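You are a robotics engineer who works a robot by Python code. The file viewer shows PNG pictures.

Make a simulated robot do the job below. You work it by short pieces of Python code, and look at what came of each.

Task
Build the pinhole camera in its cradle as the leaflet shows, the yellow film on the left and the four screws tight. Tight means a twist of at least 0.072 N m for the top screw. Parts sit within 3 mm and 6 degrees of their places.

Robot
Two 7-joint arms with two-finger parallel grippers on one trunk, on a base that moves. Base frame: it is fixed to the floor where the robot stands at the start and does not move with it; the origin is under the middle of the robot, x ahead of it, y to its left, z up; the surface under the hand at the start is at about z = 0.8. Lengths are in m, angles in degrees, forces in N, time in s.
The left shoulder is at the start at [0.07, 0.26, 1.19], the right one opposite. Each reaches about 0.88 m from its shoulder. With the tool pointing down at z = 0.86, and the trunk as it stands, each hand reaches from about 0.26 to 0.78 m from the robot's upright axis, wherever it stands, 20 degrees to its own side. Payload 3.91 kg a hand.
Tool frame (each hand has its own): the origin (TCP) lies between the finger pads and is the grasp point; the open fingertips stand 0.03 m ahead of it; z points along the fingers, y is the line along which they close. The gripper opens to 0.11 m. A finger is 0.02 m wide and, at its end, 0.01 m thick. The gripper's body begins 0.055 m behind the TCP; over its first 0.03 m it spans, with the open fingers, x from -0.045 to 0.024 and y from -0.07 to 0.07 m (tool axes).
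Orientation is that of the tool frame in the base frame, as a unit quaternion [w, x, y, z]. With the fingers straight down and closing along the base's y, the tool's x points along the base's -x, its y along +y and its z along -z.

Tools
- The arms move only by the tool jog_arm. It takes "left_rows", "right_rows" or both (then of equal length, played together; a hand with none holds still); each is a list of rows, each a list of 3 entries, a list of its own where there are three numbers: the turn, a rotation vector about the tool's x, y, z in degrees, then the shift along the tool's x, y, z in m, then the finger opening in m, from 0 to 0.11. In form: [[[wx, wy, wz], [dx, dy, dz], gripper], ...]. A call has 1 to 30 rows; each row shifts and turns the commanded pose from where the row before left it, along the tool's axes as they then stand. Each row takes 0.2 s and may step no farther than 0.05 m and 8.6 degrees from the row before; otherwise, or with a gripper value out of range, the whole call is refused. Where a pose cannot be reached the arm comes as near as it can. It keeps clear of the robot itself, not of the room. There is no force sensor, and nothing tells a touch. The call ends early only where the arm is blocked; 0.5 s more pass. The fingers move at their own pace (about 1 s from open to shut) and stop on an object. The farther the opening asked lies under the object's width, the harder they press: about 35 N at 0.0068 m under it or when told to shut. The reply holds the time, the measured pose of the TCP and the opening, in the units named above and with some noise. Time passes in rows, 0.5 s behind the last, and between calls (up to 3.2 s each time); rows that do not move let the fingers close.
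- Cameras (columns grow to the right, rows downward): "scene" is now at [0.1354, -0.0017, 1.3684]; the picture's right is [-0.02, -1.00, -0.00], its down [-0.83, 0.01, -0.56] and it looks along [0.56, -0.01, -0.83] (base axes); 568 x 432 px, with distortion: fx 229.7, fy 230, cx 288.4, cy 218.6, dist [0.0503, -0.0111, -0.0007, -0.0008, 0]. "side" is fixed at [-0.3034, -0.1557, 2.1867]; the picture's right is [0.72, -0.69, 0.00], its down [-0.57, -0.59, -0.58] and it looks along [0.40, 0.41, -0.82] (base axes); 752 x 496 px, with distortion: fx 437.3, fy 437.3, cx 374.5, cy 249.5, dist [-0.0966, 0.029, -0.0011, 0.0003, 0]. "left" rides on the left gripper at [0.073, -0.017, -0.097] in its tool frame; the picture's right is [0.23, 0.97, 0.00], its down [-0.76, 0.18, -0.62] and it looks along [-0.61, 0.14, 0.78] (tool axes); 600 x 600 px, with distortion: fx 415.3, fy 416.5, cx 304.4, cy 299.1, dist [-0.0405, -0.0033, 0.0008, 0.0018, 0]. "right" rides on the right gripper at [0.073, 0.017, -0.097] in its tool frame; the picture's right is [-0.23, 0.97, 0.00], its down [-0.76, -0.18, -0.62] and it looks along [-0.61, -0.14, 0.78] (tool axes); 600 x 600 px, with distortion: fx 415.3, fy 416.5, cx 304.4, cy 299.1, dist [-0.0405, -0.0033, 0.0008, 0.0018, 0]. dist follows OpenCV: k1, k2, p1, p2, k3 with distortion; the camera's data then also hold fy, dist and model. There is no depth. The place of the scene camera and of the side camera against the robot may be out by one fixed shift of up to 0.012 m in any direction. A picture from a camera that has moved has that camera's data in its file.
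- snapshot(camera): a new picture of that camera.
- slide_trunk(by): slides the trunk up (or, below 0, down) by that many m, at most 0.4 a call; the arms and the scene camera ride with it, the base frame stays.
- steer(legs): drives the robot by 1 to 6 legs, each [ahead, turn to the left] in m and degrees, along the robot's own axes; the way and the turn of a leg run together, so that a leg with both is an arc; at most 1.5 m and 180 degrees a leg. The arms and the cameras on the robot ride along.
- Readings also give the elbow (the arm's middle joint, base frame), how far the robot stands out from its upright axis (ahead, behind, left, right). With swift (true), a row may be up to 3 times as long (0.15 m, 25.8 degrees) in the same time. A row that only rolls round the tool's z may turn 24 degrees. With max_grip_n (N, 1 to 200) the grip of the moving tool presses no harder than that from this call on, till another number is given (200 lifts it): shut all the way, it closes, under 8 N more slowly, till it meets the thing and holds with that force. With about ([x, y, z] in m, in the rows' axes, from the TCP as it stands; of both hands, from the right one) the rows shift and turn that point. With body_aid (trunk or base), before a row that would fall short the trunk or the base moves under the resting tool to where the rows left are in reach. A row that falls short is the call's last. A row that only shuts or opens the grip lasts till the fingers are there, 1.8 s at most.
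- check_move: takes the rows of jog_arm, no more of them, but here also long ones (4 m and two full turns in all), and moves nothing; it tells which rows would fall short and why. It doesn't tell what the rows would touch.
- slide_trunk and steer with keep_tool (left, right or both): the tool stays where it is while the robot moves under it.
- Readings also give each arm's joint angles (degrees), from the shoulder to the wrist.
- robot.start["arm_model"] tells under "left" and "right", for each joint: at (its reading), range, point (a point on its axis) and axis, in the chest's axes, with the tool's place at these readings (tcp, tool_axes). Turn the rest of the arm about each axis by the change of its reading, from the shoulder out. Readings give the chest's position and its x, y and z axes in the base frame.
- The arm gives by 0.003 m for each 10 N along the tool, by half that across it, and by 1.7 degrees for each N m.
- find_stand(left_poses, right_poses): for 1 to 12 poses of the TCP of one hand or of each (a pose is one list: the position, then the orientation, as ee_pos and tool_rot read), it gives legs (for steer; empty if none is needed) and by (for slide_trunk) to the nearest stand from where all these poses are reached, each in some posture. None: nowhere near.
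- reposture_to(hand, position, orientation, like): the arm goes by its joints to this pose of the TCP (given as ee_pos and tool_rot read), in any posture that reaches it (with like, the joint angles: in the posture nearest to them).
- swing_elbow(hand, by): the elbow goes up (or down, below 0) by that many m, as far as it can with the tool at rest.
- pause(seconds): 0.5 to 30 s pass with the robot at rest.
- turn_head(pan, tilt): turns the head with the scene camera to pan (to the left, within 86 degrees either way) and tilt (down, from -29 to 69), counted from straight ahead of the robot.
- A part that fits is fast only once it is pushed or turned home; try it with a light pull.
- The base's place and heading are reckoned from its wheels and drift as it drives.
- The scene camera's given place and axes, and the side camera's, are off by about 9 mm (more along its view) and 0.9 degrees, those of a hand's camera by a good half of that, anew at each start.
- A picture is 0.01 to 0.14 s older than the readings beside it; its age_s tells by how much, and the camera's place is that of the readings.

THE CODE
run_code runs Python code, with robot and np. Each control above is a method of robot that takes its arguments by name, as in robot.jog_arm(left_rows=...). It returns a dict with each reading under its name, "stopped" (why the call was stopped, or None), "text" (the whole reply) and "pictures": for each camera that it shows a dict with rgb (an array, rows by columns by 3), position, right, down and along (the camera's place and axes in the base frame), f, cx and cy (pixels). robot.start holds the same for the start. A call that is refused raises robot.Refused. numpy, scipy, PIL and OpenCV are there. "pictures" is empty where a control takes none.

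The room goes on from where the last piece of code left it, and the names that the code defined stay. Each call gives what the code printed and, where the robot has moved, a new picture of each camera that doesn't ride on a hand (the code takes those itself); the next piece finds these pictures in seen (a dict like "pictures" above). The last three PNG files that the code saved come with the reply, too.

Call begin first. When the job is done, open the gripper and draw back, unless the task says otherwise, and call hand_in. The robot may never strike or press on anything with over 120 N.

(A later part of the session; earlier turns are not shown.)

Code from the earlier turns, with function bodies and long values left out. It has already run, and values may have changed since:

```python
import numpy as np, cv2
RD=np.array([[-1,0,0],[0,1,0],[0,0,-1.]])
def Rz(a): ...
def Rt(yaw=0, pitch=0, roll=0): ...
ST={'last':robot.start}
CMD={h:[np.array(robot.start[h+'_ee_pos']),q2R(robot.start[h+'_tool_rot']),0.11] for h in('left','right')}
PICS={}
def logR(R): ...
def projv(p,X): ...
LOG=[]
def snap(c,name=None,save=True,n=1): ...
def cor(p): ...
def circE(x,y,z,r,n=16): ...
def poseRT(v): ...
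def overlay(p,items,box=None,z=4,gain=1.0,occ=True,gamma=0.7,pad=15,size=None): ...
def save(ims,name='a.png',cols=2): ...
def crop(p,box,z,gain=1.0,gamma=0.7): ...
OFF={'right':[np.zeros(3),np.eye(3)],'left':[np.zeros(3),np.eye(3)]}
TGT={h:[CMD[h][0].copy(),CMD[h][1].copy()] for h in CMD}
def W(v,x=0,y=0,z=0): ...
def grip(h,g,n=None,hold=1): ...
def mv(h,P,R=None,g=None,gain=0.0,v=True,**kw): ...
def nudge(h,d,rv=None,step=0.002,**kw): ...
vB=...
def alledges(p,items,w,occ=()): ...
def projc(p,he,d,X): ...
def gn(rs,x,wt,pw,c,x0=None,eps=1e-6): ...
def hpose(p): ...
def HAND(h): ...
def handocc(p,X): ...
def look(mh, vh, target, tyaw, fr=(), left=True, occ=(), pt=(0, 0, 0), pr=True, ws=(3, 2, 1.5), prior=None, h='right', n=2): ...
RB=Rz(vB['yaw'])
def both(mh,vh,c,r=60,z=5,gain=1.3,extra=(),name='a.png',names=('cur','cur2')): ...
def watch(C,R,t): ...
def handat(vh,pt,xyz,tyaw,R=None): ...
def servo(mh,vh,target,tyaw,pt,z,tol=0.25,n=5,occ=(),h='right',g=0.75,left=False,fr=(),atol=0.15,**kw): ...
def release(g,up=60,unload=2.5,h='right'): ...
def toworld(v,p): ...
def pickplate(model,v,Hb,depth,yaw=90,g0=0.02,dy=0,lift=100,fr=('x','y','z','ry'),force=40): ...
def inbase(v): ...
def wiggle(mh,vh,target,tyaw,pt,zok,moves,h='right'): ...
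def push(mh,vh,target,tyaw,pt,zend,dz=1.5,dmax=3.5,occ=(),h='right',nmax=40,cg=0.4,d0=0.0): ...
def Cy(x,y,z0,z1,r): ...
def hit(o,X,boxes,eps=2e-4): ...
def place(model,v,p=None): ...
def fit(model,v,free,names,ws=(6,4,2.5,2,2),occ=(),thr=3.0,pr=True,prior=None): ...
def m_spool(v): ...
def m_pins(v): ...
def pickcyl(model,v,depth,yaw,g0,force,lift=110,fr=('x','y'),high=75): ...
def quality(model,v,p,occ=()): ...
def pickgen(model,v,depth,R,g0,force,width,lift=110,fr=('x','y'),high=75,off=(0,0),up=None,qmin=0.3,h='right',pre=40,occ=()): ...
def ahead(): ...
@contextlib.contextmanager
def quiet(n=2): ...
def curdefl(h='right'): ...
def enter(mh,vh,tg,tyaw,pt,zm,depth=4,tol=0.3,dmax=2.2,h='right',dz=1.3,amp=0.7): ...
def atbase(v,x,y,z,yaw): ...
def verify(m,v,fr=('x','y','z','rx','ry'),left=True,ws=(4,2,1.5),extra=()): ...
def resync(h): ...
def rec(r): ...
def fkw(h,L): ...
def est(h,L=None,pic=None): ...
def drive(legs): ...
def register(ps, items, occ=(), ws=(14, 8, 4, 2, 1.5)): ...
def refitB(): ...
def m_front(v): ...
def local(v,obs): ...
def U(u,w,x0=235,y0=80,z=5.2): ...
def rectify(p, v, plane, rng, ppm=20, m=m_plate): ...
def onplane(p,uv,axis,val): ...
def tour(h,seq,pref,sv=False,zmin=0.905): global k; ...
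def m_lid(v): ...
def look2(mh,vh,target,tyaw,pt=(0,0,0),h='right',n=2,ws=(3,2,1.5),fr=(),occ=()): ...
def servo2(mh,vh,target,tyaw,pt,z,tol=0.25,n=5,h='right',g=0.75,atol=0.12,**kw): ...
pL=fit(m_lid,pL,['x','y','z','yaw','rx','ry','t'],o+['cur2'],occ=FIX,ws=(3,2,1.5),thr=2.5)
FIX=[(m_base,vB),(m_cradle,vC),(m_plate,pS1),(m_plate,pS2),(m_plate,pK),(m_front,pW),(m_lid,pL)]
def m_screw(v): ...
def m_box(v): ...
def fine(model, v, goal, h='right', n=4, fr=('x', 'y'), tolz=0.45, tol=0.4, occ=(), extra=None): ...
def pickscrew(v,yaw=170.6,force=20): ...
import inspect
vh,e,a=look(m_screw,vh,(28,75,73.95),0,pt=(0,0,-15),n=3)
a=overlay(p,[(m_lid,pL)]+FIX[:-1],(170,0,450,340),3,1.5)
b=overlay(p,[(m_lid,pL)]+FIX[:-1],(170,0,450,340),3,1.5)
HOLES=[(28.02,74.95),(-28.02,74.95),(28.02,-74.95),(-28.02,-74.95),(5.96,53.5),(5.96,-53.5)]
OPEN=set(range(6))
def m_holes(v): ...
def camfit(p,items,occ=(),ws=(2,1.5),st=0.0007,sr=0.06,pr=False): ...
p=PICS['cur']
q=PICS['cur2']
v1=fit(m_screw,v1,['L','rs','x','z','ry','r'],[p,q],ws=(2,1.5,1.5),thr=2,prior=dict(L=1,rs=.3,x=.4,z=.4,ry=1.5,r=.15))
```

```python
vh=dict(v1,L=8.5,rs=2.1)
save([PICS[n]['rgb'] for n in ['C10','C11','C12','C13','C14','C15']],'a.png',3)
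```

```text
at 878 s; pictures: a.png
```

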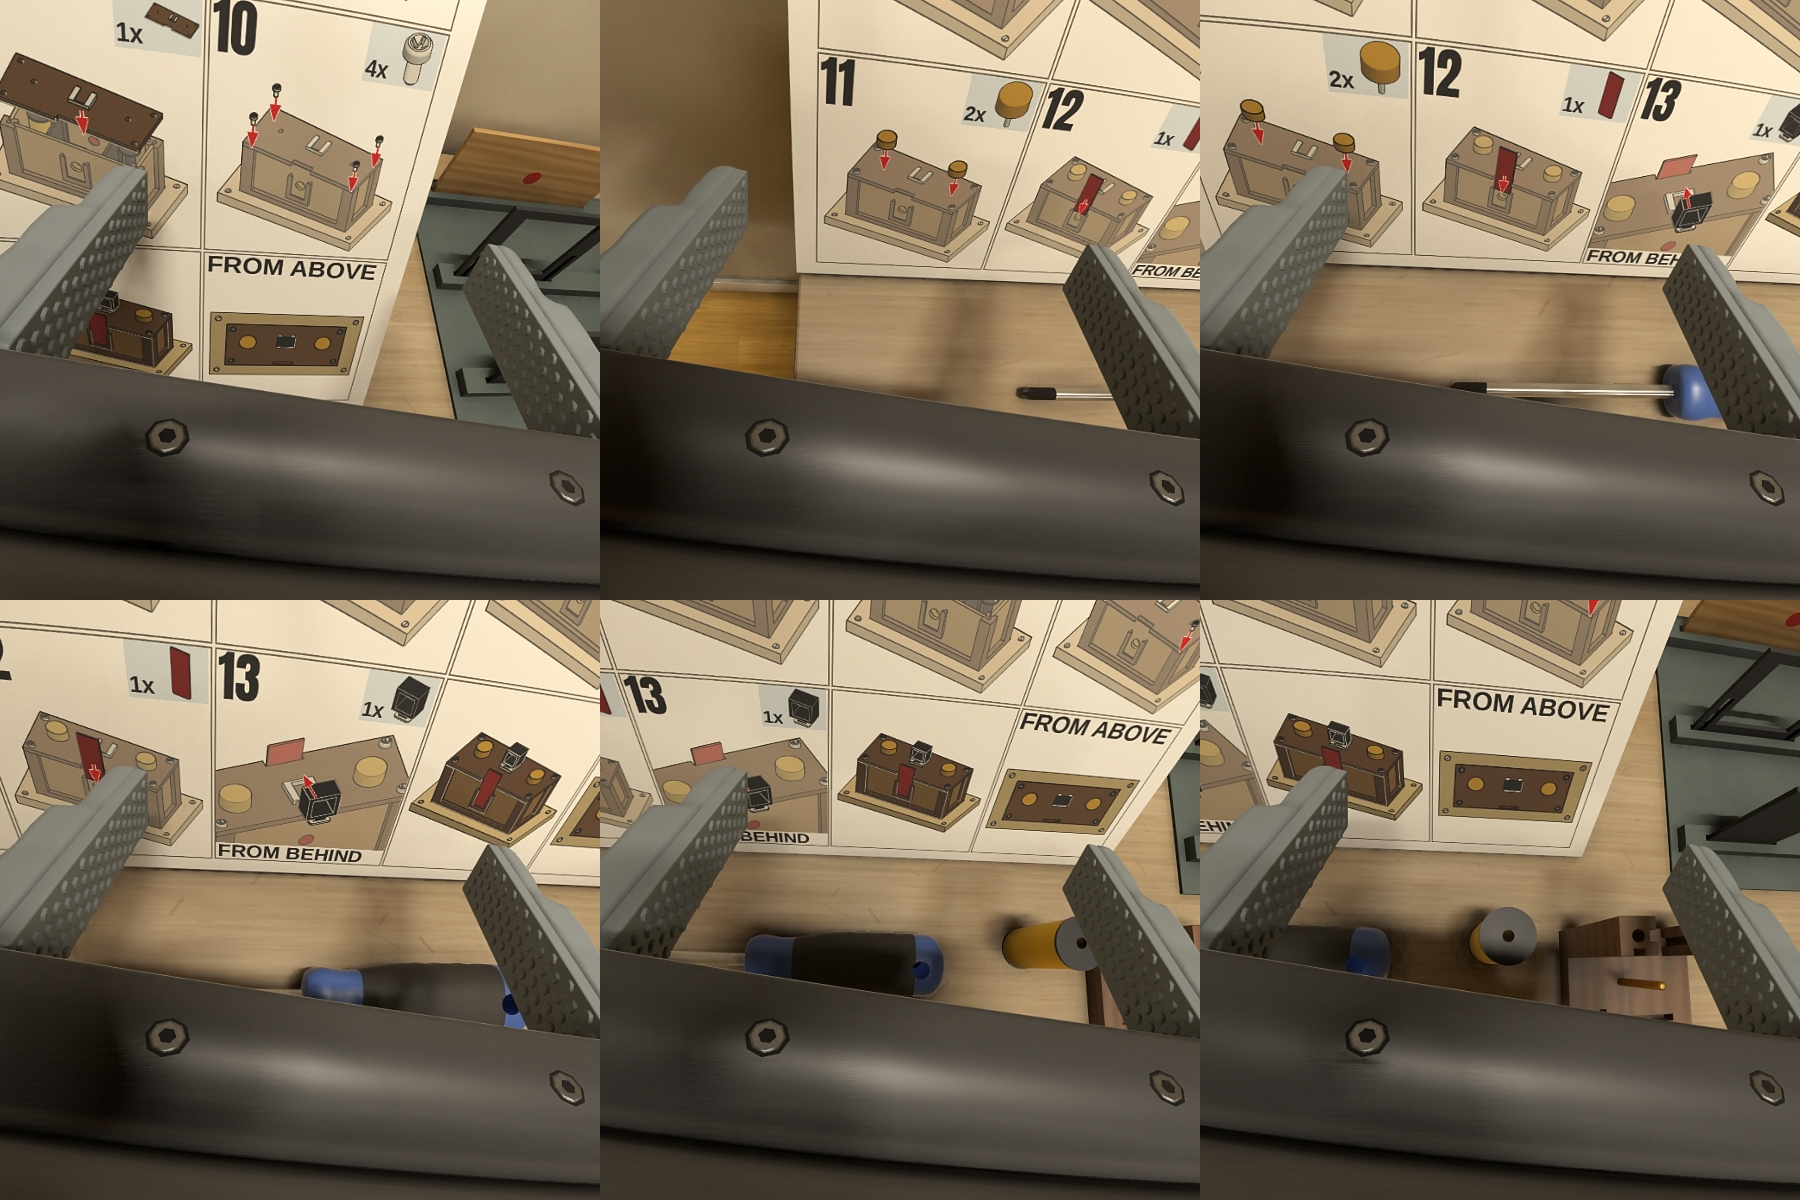

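```python
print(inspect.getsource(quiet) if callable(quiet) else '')
def holew(i,z=0): return W(pL,*HOLES[i],z)
def holeb(i):
    t,R=poseRT(vB);return R.T@(holew(i)-t)*1000
print([np.round(holeb(i),2) for i in range(6)])
tg=holeb(3);PT=(0,0,-13.5)
mv('right',W(vB,tg[0],tg[1],138),Rt(260.6),step=0.02,gain=0.5)
mv('right',W(vB,tg[0],tg[1],tg[2]+38.6+8),step=0.005,gain=0.3)
vh,e,a=look(m_screw,vh,tg,90,pt=PT,n=2)
both(m_screw,vh,holew(3),r=45,z=8,gain=1.3)
save([overlay('cur',[(m_lid,pL)]+FIX[:-1],(100,0,500,340),2.5,1.5),overlay('cur2',[(m_lid,pL)]+FIX[:-1],(160,50,440,390),2.5,1.3)],'b.png');print(ST['last']['right_joint angles'])
```

```text
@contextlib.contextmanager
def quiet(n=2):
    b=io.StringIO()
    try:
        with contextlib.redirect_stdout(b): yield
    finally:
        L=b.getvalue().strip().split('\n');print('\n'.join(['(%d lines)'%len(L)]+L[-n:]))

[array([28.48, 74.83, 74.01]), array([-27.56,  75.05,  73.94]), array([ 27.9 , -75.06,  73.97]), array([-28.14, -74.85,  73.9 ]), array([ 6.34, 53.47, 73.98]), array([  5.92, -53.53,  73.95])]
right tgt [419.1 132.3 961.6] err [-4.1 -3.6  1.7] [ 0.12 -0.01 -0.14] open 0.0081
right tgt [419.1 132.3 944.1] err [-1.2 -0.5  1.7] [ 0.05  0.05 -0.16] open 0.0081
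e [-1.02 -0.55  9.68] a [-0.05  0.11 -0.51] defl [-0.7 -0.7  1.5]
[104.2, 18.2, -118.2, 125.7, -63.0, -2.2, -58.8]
at 881 s; pictures: scene, side, a.png, b.png
```

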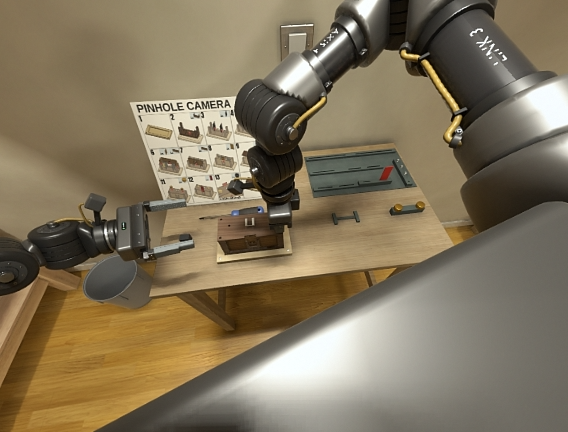

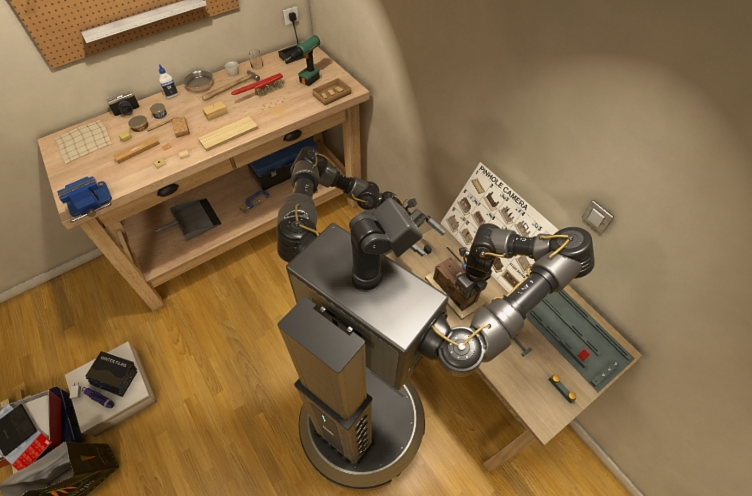

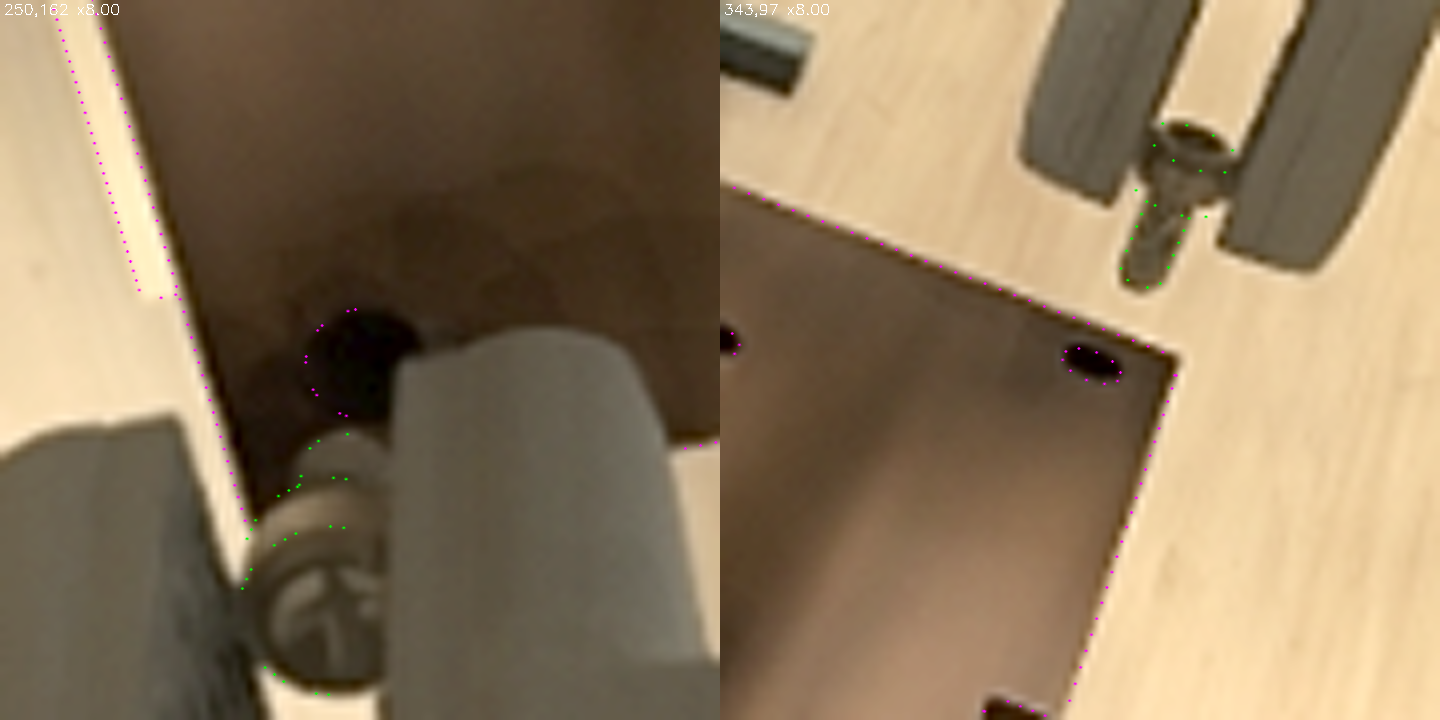

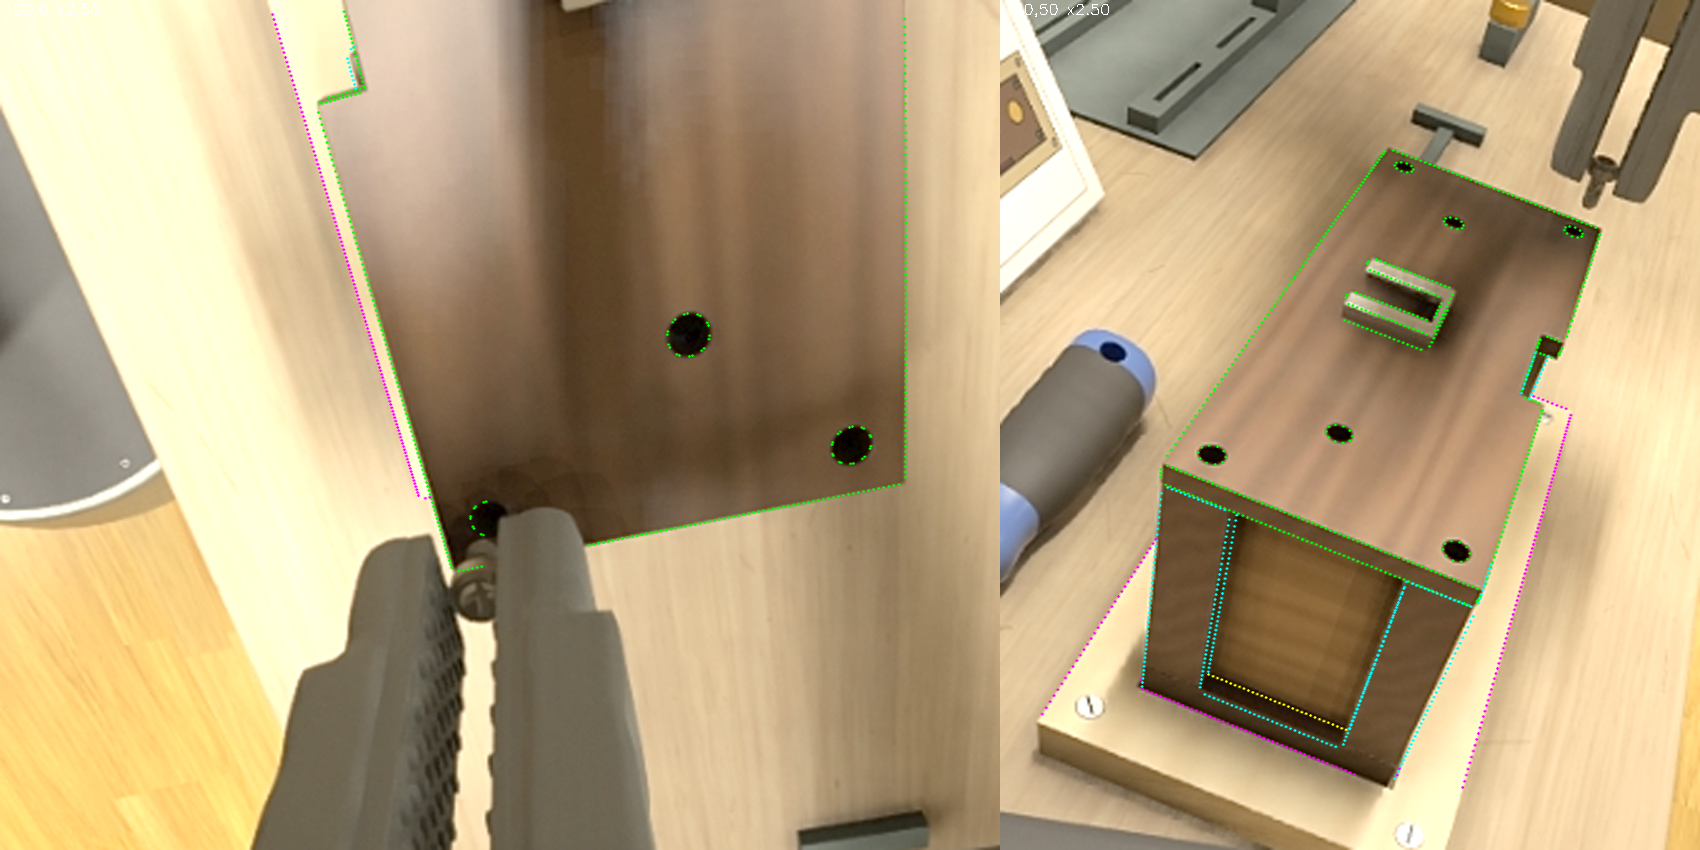

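```python
vh,e,a=servo(m_screw,vh,tg,90,PT,4,tol=0.3,n=3,atol=0.3)
vh,e,a=servo(m_screw,vh,tg,90,PT,1.2,tol=0.25,n=4,atol=0.3)
d0=curdefl()[2]
vh,e,a=push(m_screw,vh,tg,90,PT,-7.6,dz=1.0,dmax=1.5,d0=d0)
vh2,e,a=look(m_screw,vh,tg,90,pt=PT,n=2,fr=('z',),prior=dict(z=1))
both(m_screw,vh,holew(3),r=45,z=8,gain=1.3)
```

```text
e [-1.02 -0.56  9.68] a [-0.05  0.11 -0.51] defl [-0.7 -0.7  1.5]
e [0.01 0.76 3.63] a [-0.01  0.09 -0.04] defl [-0.5  0.2  1.2]
e [-0.13  0.82  3.34] a [-0.01  0.09 -0.04] defl [-0.6  0.8  0.6]
e [-0.51 -1.16  4.14] a [0.03 0.09 0.03] defl [-1.1 -0.6  0.9]
e [-0.51 -1.16  4.13] a [0.03 0.09 0.03] defl [-1.1 -0.6  0.9]
e [0.44 1.05 0.49] a [ 0.01  0.09 -0.  ] defl [-0.5  0.8  0.2]
e [ 0.37 -0.21  1.29] a [-0.03  0.07  0.05] defl [-0.3  0.3  0.5]
e [ 0.32 -0.14  1.35] a [-0.03  0.07  0.  ] defl [-0.   0.2  0.6]
e [-0.65 -0.71  1.26] a [ 0.03  0.04 -0.02] defl [-0.8 -0.5  0.7]
e [-0.46 -0.63  1.1 ] a [ 0.02  0.08 -0.03] defl [-0.6 -0.4  1.5]
e [-0.02  0.21 -0.57] a [ 0.02  0.01 -0.01] defl [-0.4  0.2  0.8]
e [-0.45 -0.56 -2.17] a [0.03 0.1  0.  ] defl [-0.7 -0.6  0.2]
e [ 0.11 -0.43 -3.4 ] a [ 0.02  0.12 -0.02] defl [-0.3 -0.7 -0. ]
e [ 0.43  0.11 -3.6 ] a [-0.03  0.13 -0.03] defl [ 0.  -0.3  0.8]
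e [ 0.38 -0.14 -4.79] a [-0.06  0.14 -0.02] defl [ 0.1 -0.5  0.6]
e [ 0.38  0.04 -4.64] a [-0.04  0.08 -0.02] defl [ 0.2 -0.3  1.8]
e [ 0.39  0.03 -4.63] a [-0.08  0.03 -0.02] defl [ 0.4 -0.3  2.8]
z=25.10(0.23) | n 29 med 0.38
e [ 0.39  0.02 -4.6 ] a [-0.08  0.03 -0.02] defl [ 0.4 -0.3  2.8]
at 889 s; pictures: scene, side, a.png
```

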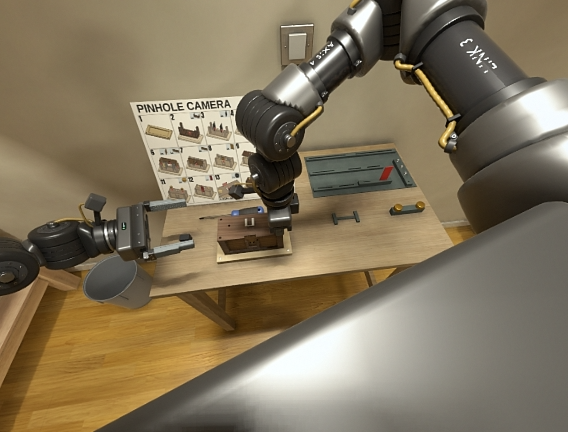

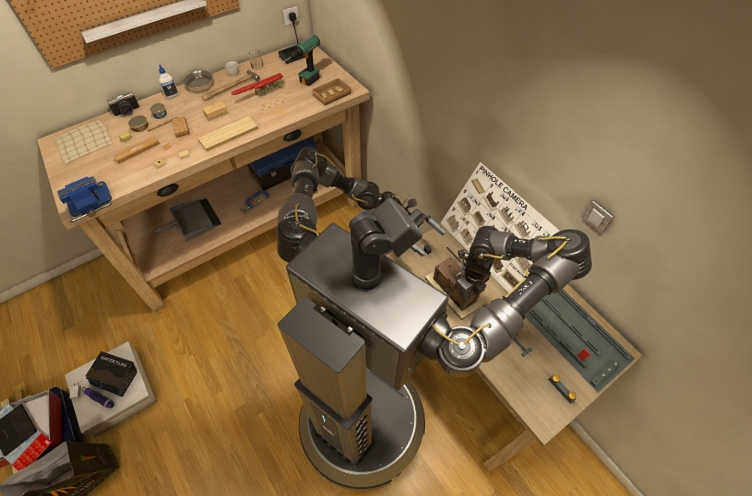

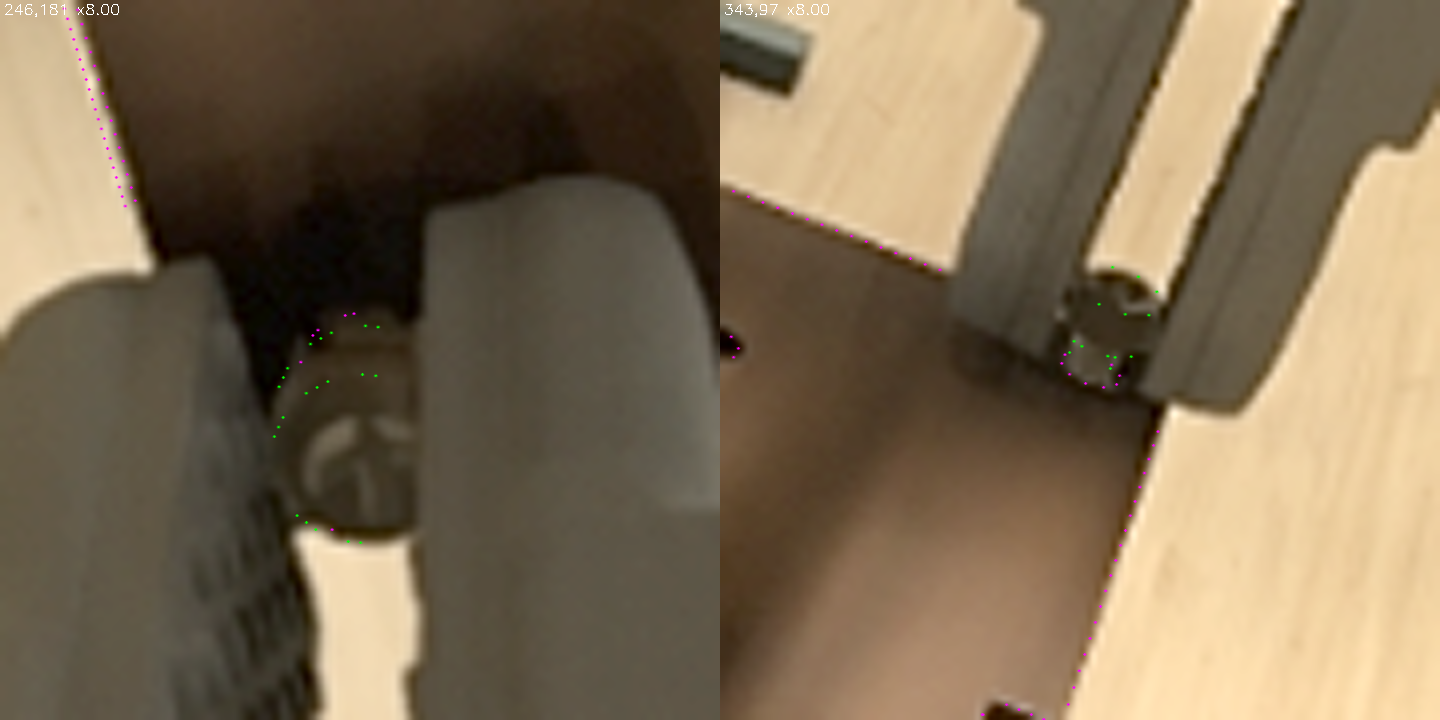

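```python
def roll(deg,h='right',dz=0.0,step=20.0,hold=0):
    # deg>0: clockwise from above (about the tool's +z); dz mm along the tool
    n=int(np.ceil(abs(deg)/(step if dz==0 else 8.5)));g=float(CMD[h][2])
    rows=[[[0,0,deg/n],[0,0,dz/1000/n],g]]*n+[[[0,0,0],[0,0,0],g]]*hold
    for i in range(0,len(rows),30):
        r=rec(robot.jog_arm(**{h+'_rows':rows[i:i+30]}))
        if r['stopped'] or 'out of reach' in r['text']:
            print('STOPPED',r['text']);resync(h);raise RuntimeError('stopped')
    P,R,_=CMD[h];CMD[h]=[P+R[:,2]*dz/1000,R@Rz(deg),g];TGT[h]=[CMD[h][0]+OFF[h][0],OFF[h][1]@CMD[h][1]];LOG[-1]['cmd']=(h,CMD[h][0].copy(),CMD[h][1].copy())
    return r
def hyaw(R): # yaw of a tool-down hand in my Rt convention
    M=R@RD.T;return np.degrees(np.arctan2(M[1,0],M[0,0]))
def tcpl(tg,name='cur',h='right',n=2,oc=()):
    p=snap(h,name,save=False,n=n);camfit(p,FIX,list(oc));P,R=hpose(p);t,Rb=poseRT(vB)
    e=Rb.T@(P-t)*1000-tg;lag=np.degrees(logR(R.T@OFF[h][1]@CMD[h][1]))
    print('tcp',np.round(e,2),'tip gap %.2f'%(e[2]-30),'defl',np.round(Rb.T@(P-CMD[h][0]-OFF[h][0])*1000,1),'yaw %.1f'%(hyaw(R)%360),'lag',np.round(lag,2),'q7',ST['last'][h+'_joint angles'][6],'open',ST['last'][h+'_opening']);return e
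def headcrop(p,z=8,r=24,gain=2.0,zt=25.1):
    p=PICS[p] if isinstance(p,str) else p;P,R=hpose(p);u,w=projv(cor(p),P+R@np.array([0,0,zt/1000]))[0];u=int(u);w=int(w)
    return crop(p,(u-r,w-r,u+r,w+r),z,gain)
OPEN.discard(3)
ims=[];tcpl(tg,oc=[(m_screw,vh)]);ims.append(headcrop('cur'))
for i in range(3):
    roll(60);tcpl(tg,oc=[(m_screw,vh)]);ims.append(headcrop('cur'))
save(ims,'a.png',4)
snap('left','cur2',save=False,n=2);camfit(PICS['cur2'],FIX,[(m_screw,vh)]);PICS['cur2']['pair']=PICS['cur']
both(m_screw,vh,holew(3),r=45,z=8,gain=1.3,name='b.png')
```

```text
tcp [ 0.33 -0.32 34.02] tip gap 4.02 defl [ 0.4 -0.3  2.8] yaw 260.9 lag [0.06 0.01 0.03] q7 -60.2 open 0.0081
tcp [ 0.18 -0.42 33.33] tip gap 3.33 defl [ 0.2 -0.4  2.1] yaw 201.0 lag [ 0.05 -0.05  0.09] q7 0.0 open 0.0081
tcp [ 0.13  0.03 32.92] tip gap 2.92 defl [0.2 0.  1.7] yaw 140.7 lag [ 0.09 -0.16 -0.22] q7 60.0 open 0.0081
tcp [-0.1  -0.02 33.12] tip gap 3.12 defl [-0.1 -0.   1.9] yaw 80.8 lag [ 0.01 -0.27 -0.09] q7 119.6 open 0.0081
at 892 s; pictures: scene, side, a.png, b.png
```

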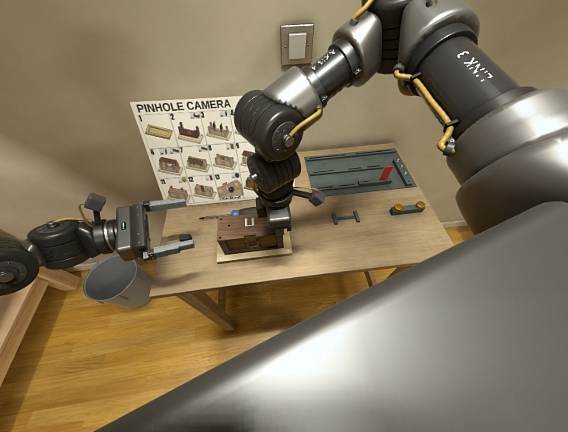

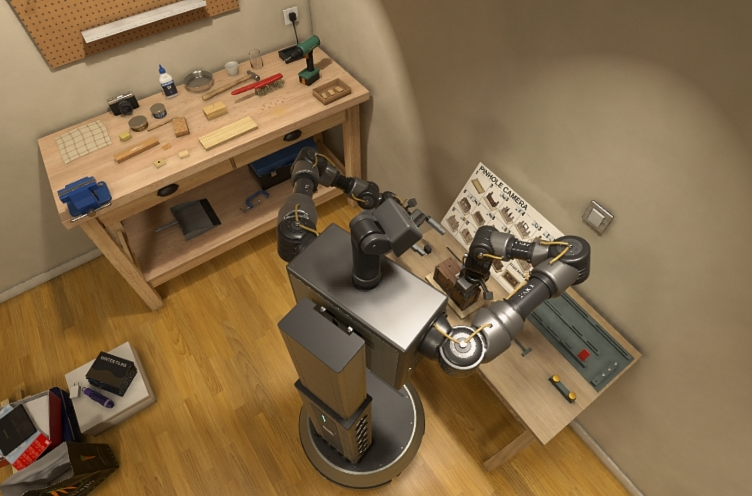

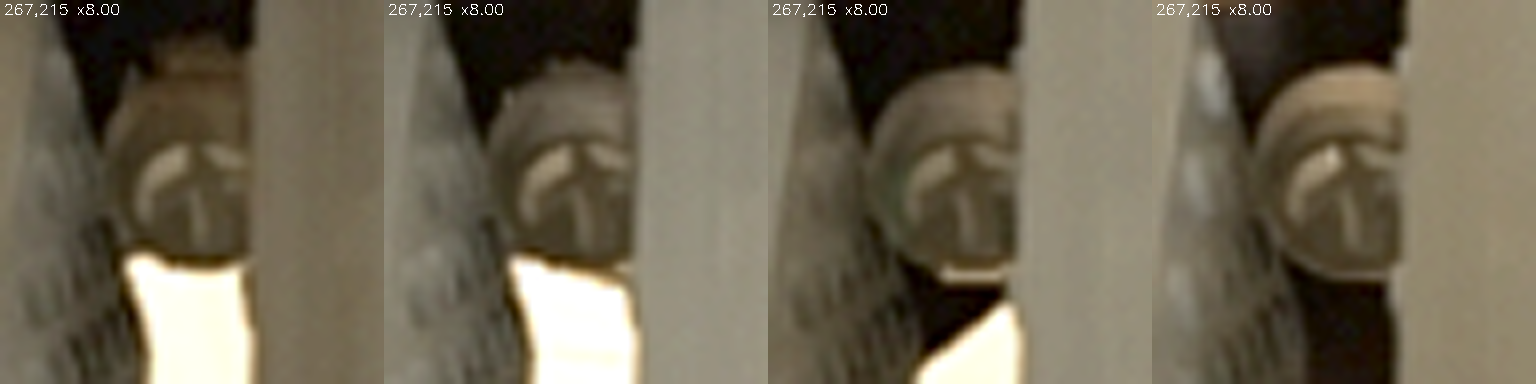

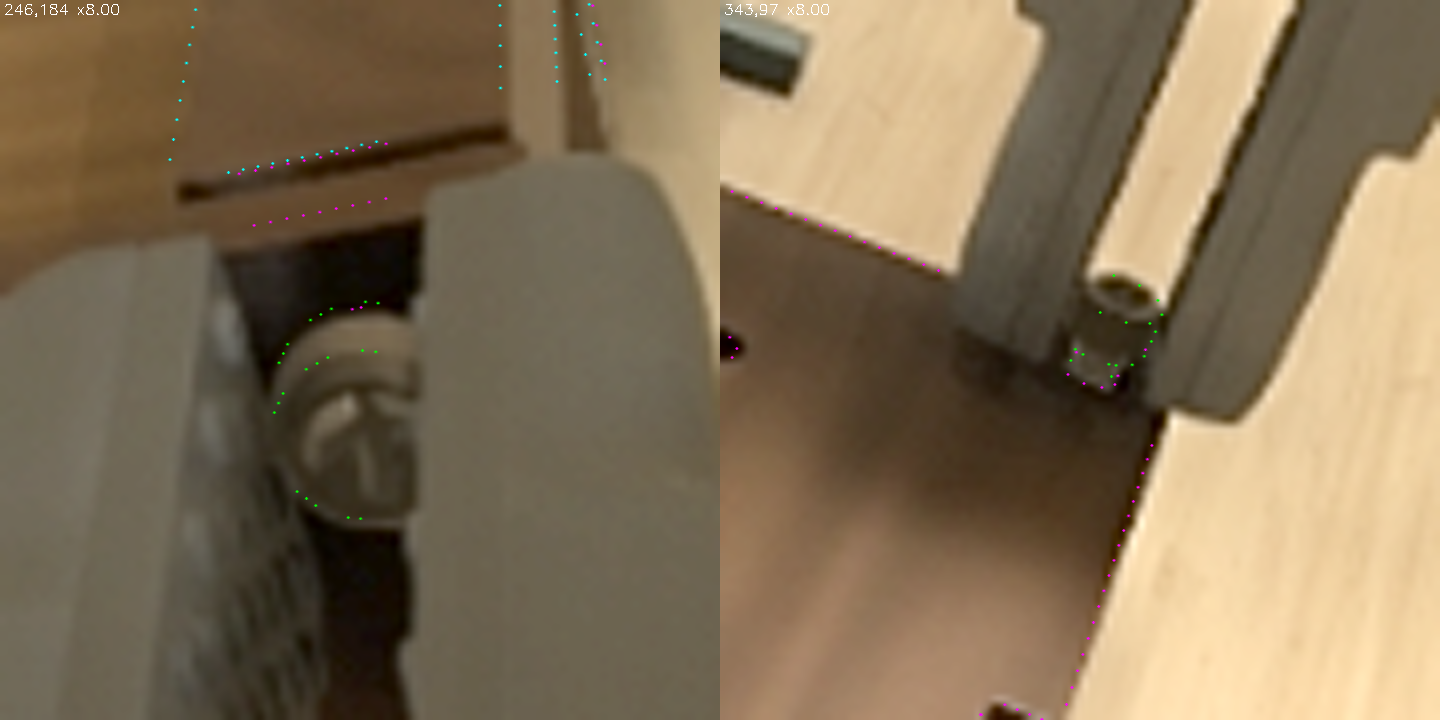

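```python
nudge('right',[0,0,1.8]);tcpl(tg,oc=[(m_screw,vh)])
grip('right',0.018);tcpl(tg);ims=[headcrop('cur',r=30)]
roll(-180);e=tcpl(tg);ims.append(headcrop('cur',r=30))
def screwat(i,ztop): 
    P=holew(i,ztop)*1000;return dict(x=P[0],y=P[1],z=P[2],yaw=-9.4,r=4.3,hh=5,L=0,rs=2.1)
q=snap('left','cur2',save=False,n=2);camfit(q,FIX);q['pair']=PICS['cur']
s3=fit(m_screw,screwat(3,8.0),['x','y','z'],['cur','cur2'],ws=(3,2,1.5),thr=2,prior=dict(x=.5,y=.5,z=1));print(inbase(s3))
both(m_screw,s3,holew(3),r=45,z=8,gain=1.3,name='b.png');save(ims)
```

```text
tcp [-0.22 -0.41 32.74] tip gap 2.74 defl [-0.2 -0.4 -0.3] yaw 81.0 lag [-0.01 -0.28  0.06] q7 119.5 open 0.0081
opening 0.0181 
tcp [ 0.21 -0.4  33.74] tip gap 3.74 defl [ 0.3 -0.4  0.7] yaw 81.0 lag [ 0.02 -0.29  0.13] q7 119.4 open 0.0181
tcp [ 0.54 -0.31 33.52] tip gap 3.52 defl [ 0.6 -0.3  0.5] yaw 261.1 lag [-0.03  0.34  0.17] q7 -60.5 open 0.0181
x=419.14(0.14) y=132.16(0.23) z=905.79(0.36) | n 57 med 0.43
(array([-28.05, -74.94,  82.21]), array([-0.01,  0.  ,  0.  ]))
at 896 s; pictures: scene, side, b.png, a.png
```

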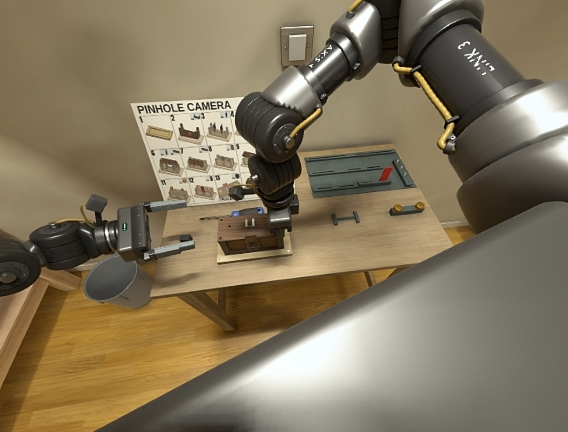

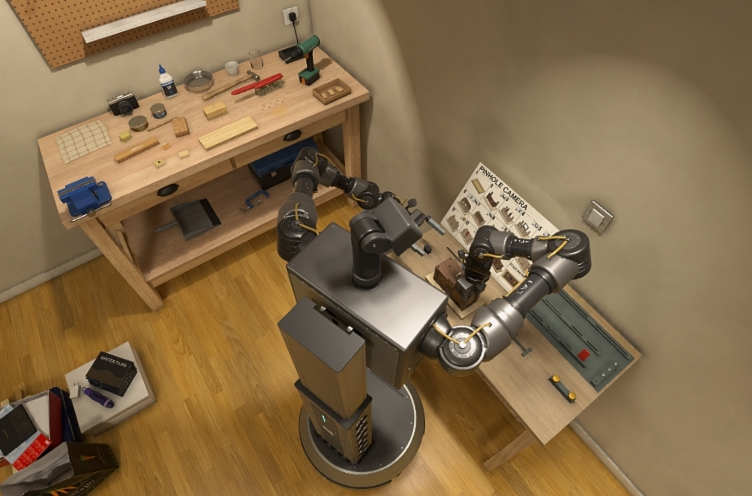

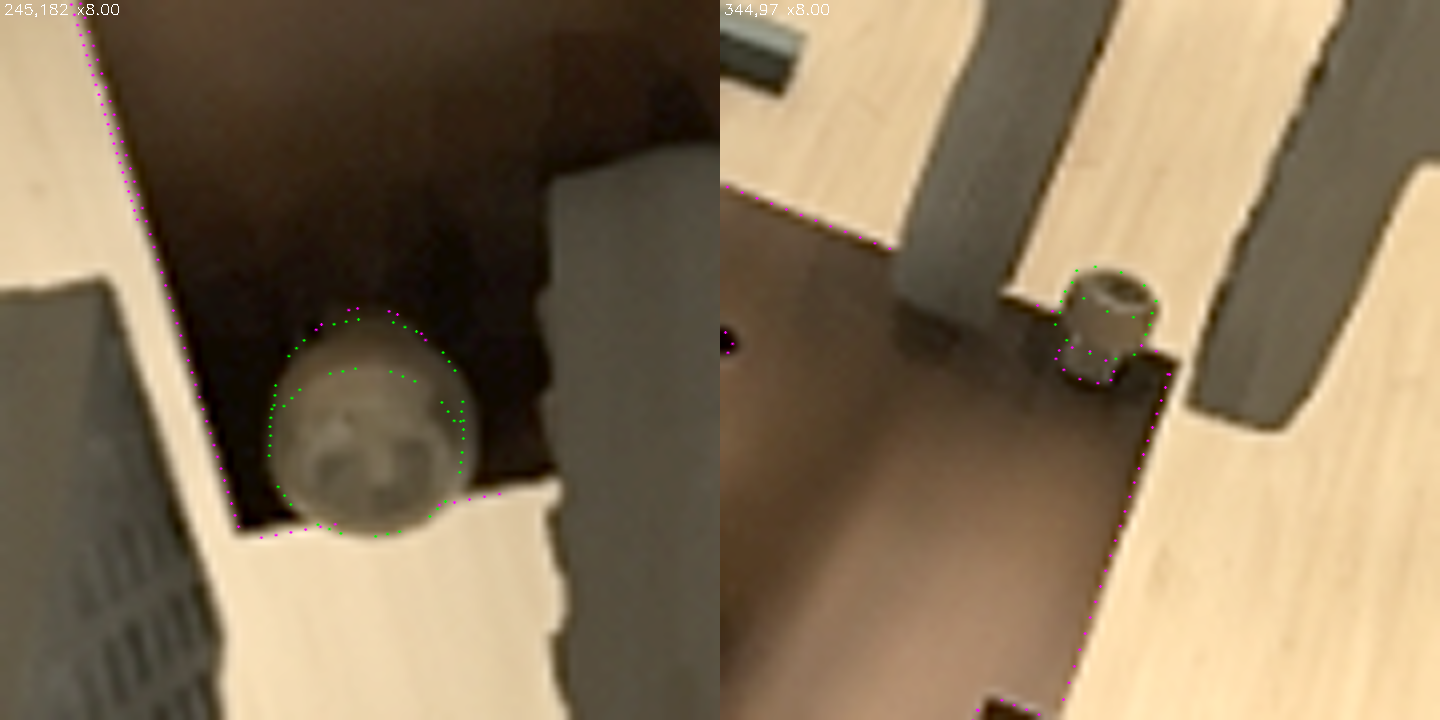

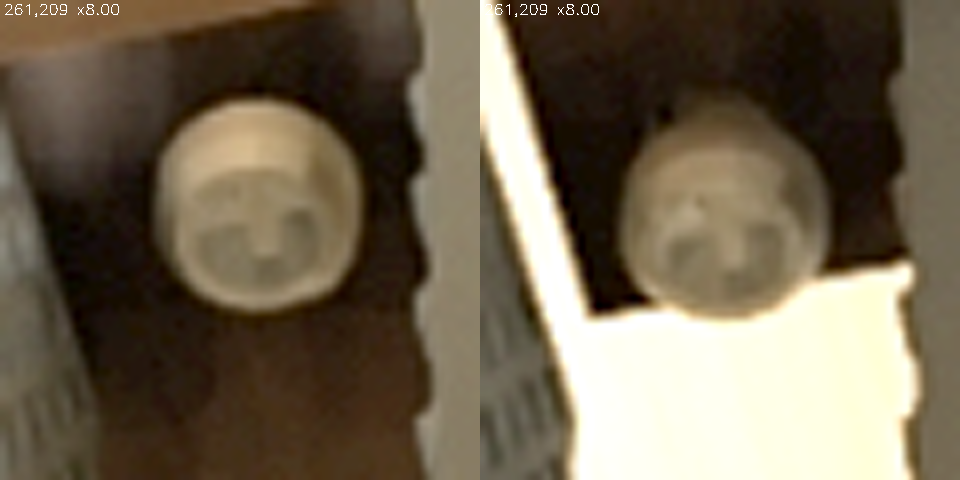

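```python
def centre(tg,gap,tol=0.45,n=3,oc=()):
    for i in range(n+1):
        e=tcpl(tg,n=1,oc=oc);d=np.r_[e[:2],e[2]-30-gap]
        if np.abs(d).max()<tol or i==n: return e
        nudge('right',RB@(-0.6*d*(np.abs(d)>tol*0.6)),step=0.001)
def headz(i,z0,left=True,pr=True):
    ps=[PICS['cur']]
    if left: q=snap('left','cur2',save=False,n=3);camfit(q,FIX);q['pair']=PICS['cur'];ps.append(q)
    s=fit(m_screw,dict(screwat(i,z0),r=4.45),['x','y','z'],ps,ws=(2.5,2,1.5),thr=2,prior=dict(x=.2,y=.2,z=1),pr=False)
    b=inbase(s)[0]-holeb(i)
    if pr: print('HEAD',np.round(b,2))
    return s,b[2]
def stroke(tg,gap,deg=240,force=20,press=0.8,back=60):
    if back: roll(-back)
    with quiet(1): centre(tg,gap)
    g=grip('right',0.0,force,hold=1)
    if not 0.006<g<0.0095: raise RuntimeError('opening')
    if press: nudge('right',[0,0,-press])
    tcpl(tg,n=1);ims=[headcrop('cur')]
    for j in range(3):
        roll(deg/3);tcpl(tg,n=1);ims.append(headcrop('cur'))
    if press: nudge('right',[0,0,press*0.5])
    grip('right',0.018);roll(-(deg-back));tcpl(tg)
    return ims
s3,z=headz(3,8.3)
ims=stroke(tg,2.8);s3,z=headz(3,z-0.6)
ims+=stroke(tg,2.2);s3,z=headz(3,z-0.6)
both(m_screw,s3,holew(3),r=45,z=8,gain=1.3,name='b.png');save(ims,'a.png',4)
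```

```text
HEAD [ 0.15 -0.04  8.3 ]
(4 lines)
tcp [-1.03  0.27 32.6 ] tip gap 2.60 defl [-1.2  0.4  0.3] yaw 321.1 lag [-0.12  0.08  0.22] q7 -119.7 open 0.0181
opening 0.0079 
tcp [-0.31 -0.4  32.17] tip gap 2.17 defl [-0.5 -0.3  0.7] yaw 321.1 lag [-0.19  0.14  0.16] q7 -119.8 open 0.0078
tcp [ 0.29 -0.43 31.87] tip gap 1.87 defl [ 0.1 -0.3  0.4] yaw 241.1 lag [-0.11  0.02  0.2 ] q7 -40.5 open 0.0079
tcp [ 0.82 -0.9  32.19] tip gap 2.19 defl [ 0.6 -0.8  0.7] yaw 160.9 lag [ 0.    0.13 -0.03] q7 39.3 open 0.0079
tcp [-0.28 -0.87 31.53] tip gap 1.53 defl [-0.5 -0.8  0. ] yaw 80.8 lag [-0.15 -0.01 -0.15] q7 119.3 open 0.0079
opening 0.0179 
tcp [ 0.25  0.16 34.01] tip gap 4.01 defl [0.1 0.3 2.1] yaw 261.0 lag [-0.2   0.2   0.11] q7 -60.3 open 0.0179
HEAD [ 0.13 -0.08  7.79]
(2 lines)
tcp [ 0.45  0.13 32.17] tip gap 2.17 defl [ 0.3 -0.   1. ] yaw 321.2 lag [-0.13  0.22  0.25] q7 -120.0 open 0.0179
opening 0.008 
tcp [ 0.08 -1.1  32.24] tip gap 2.24 defl [-0.1 -1.3  1.8] yaw 321.1 lag [-0.07  0.17  0.2 ] q7 -120.0 open 0.008
tcp [ 0.45 -0.95 31.67] tip gap 1.67 defl [ 0.3 -1.1  1.2] yaw 240.7 lag [-0.19  0.01 -0.2 ] q7 -40.4 open 0.008
tcp [ 0.12 -0.91 31.53] tip gap 1.53 defl [-0.1 -1.1  1.1] yaw 160.8 lag [-0.08 -0.26 -0.12] q7 39.6 open 0.008
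tcp [-0.1  -0.84 30.67] tip gap 0.67 defl [-0.3 -1.   0.3] yaw 80.7 lag [-0.16  0.19 -0.23] q7 119.2 open 0.008
opening 0.018 
tcp [ 0.56 -0.11 30.18] tip gap 0.18 defl [ 0.4 -0.3 -0.6] yaw 261.1 lag [0.21 0.04 0.17] q7 -60.3 open 0.018
HEAD [-0.   -0.06  7.52]
at 919 s; pictures: scene, side, b.png, a.png
```

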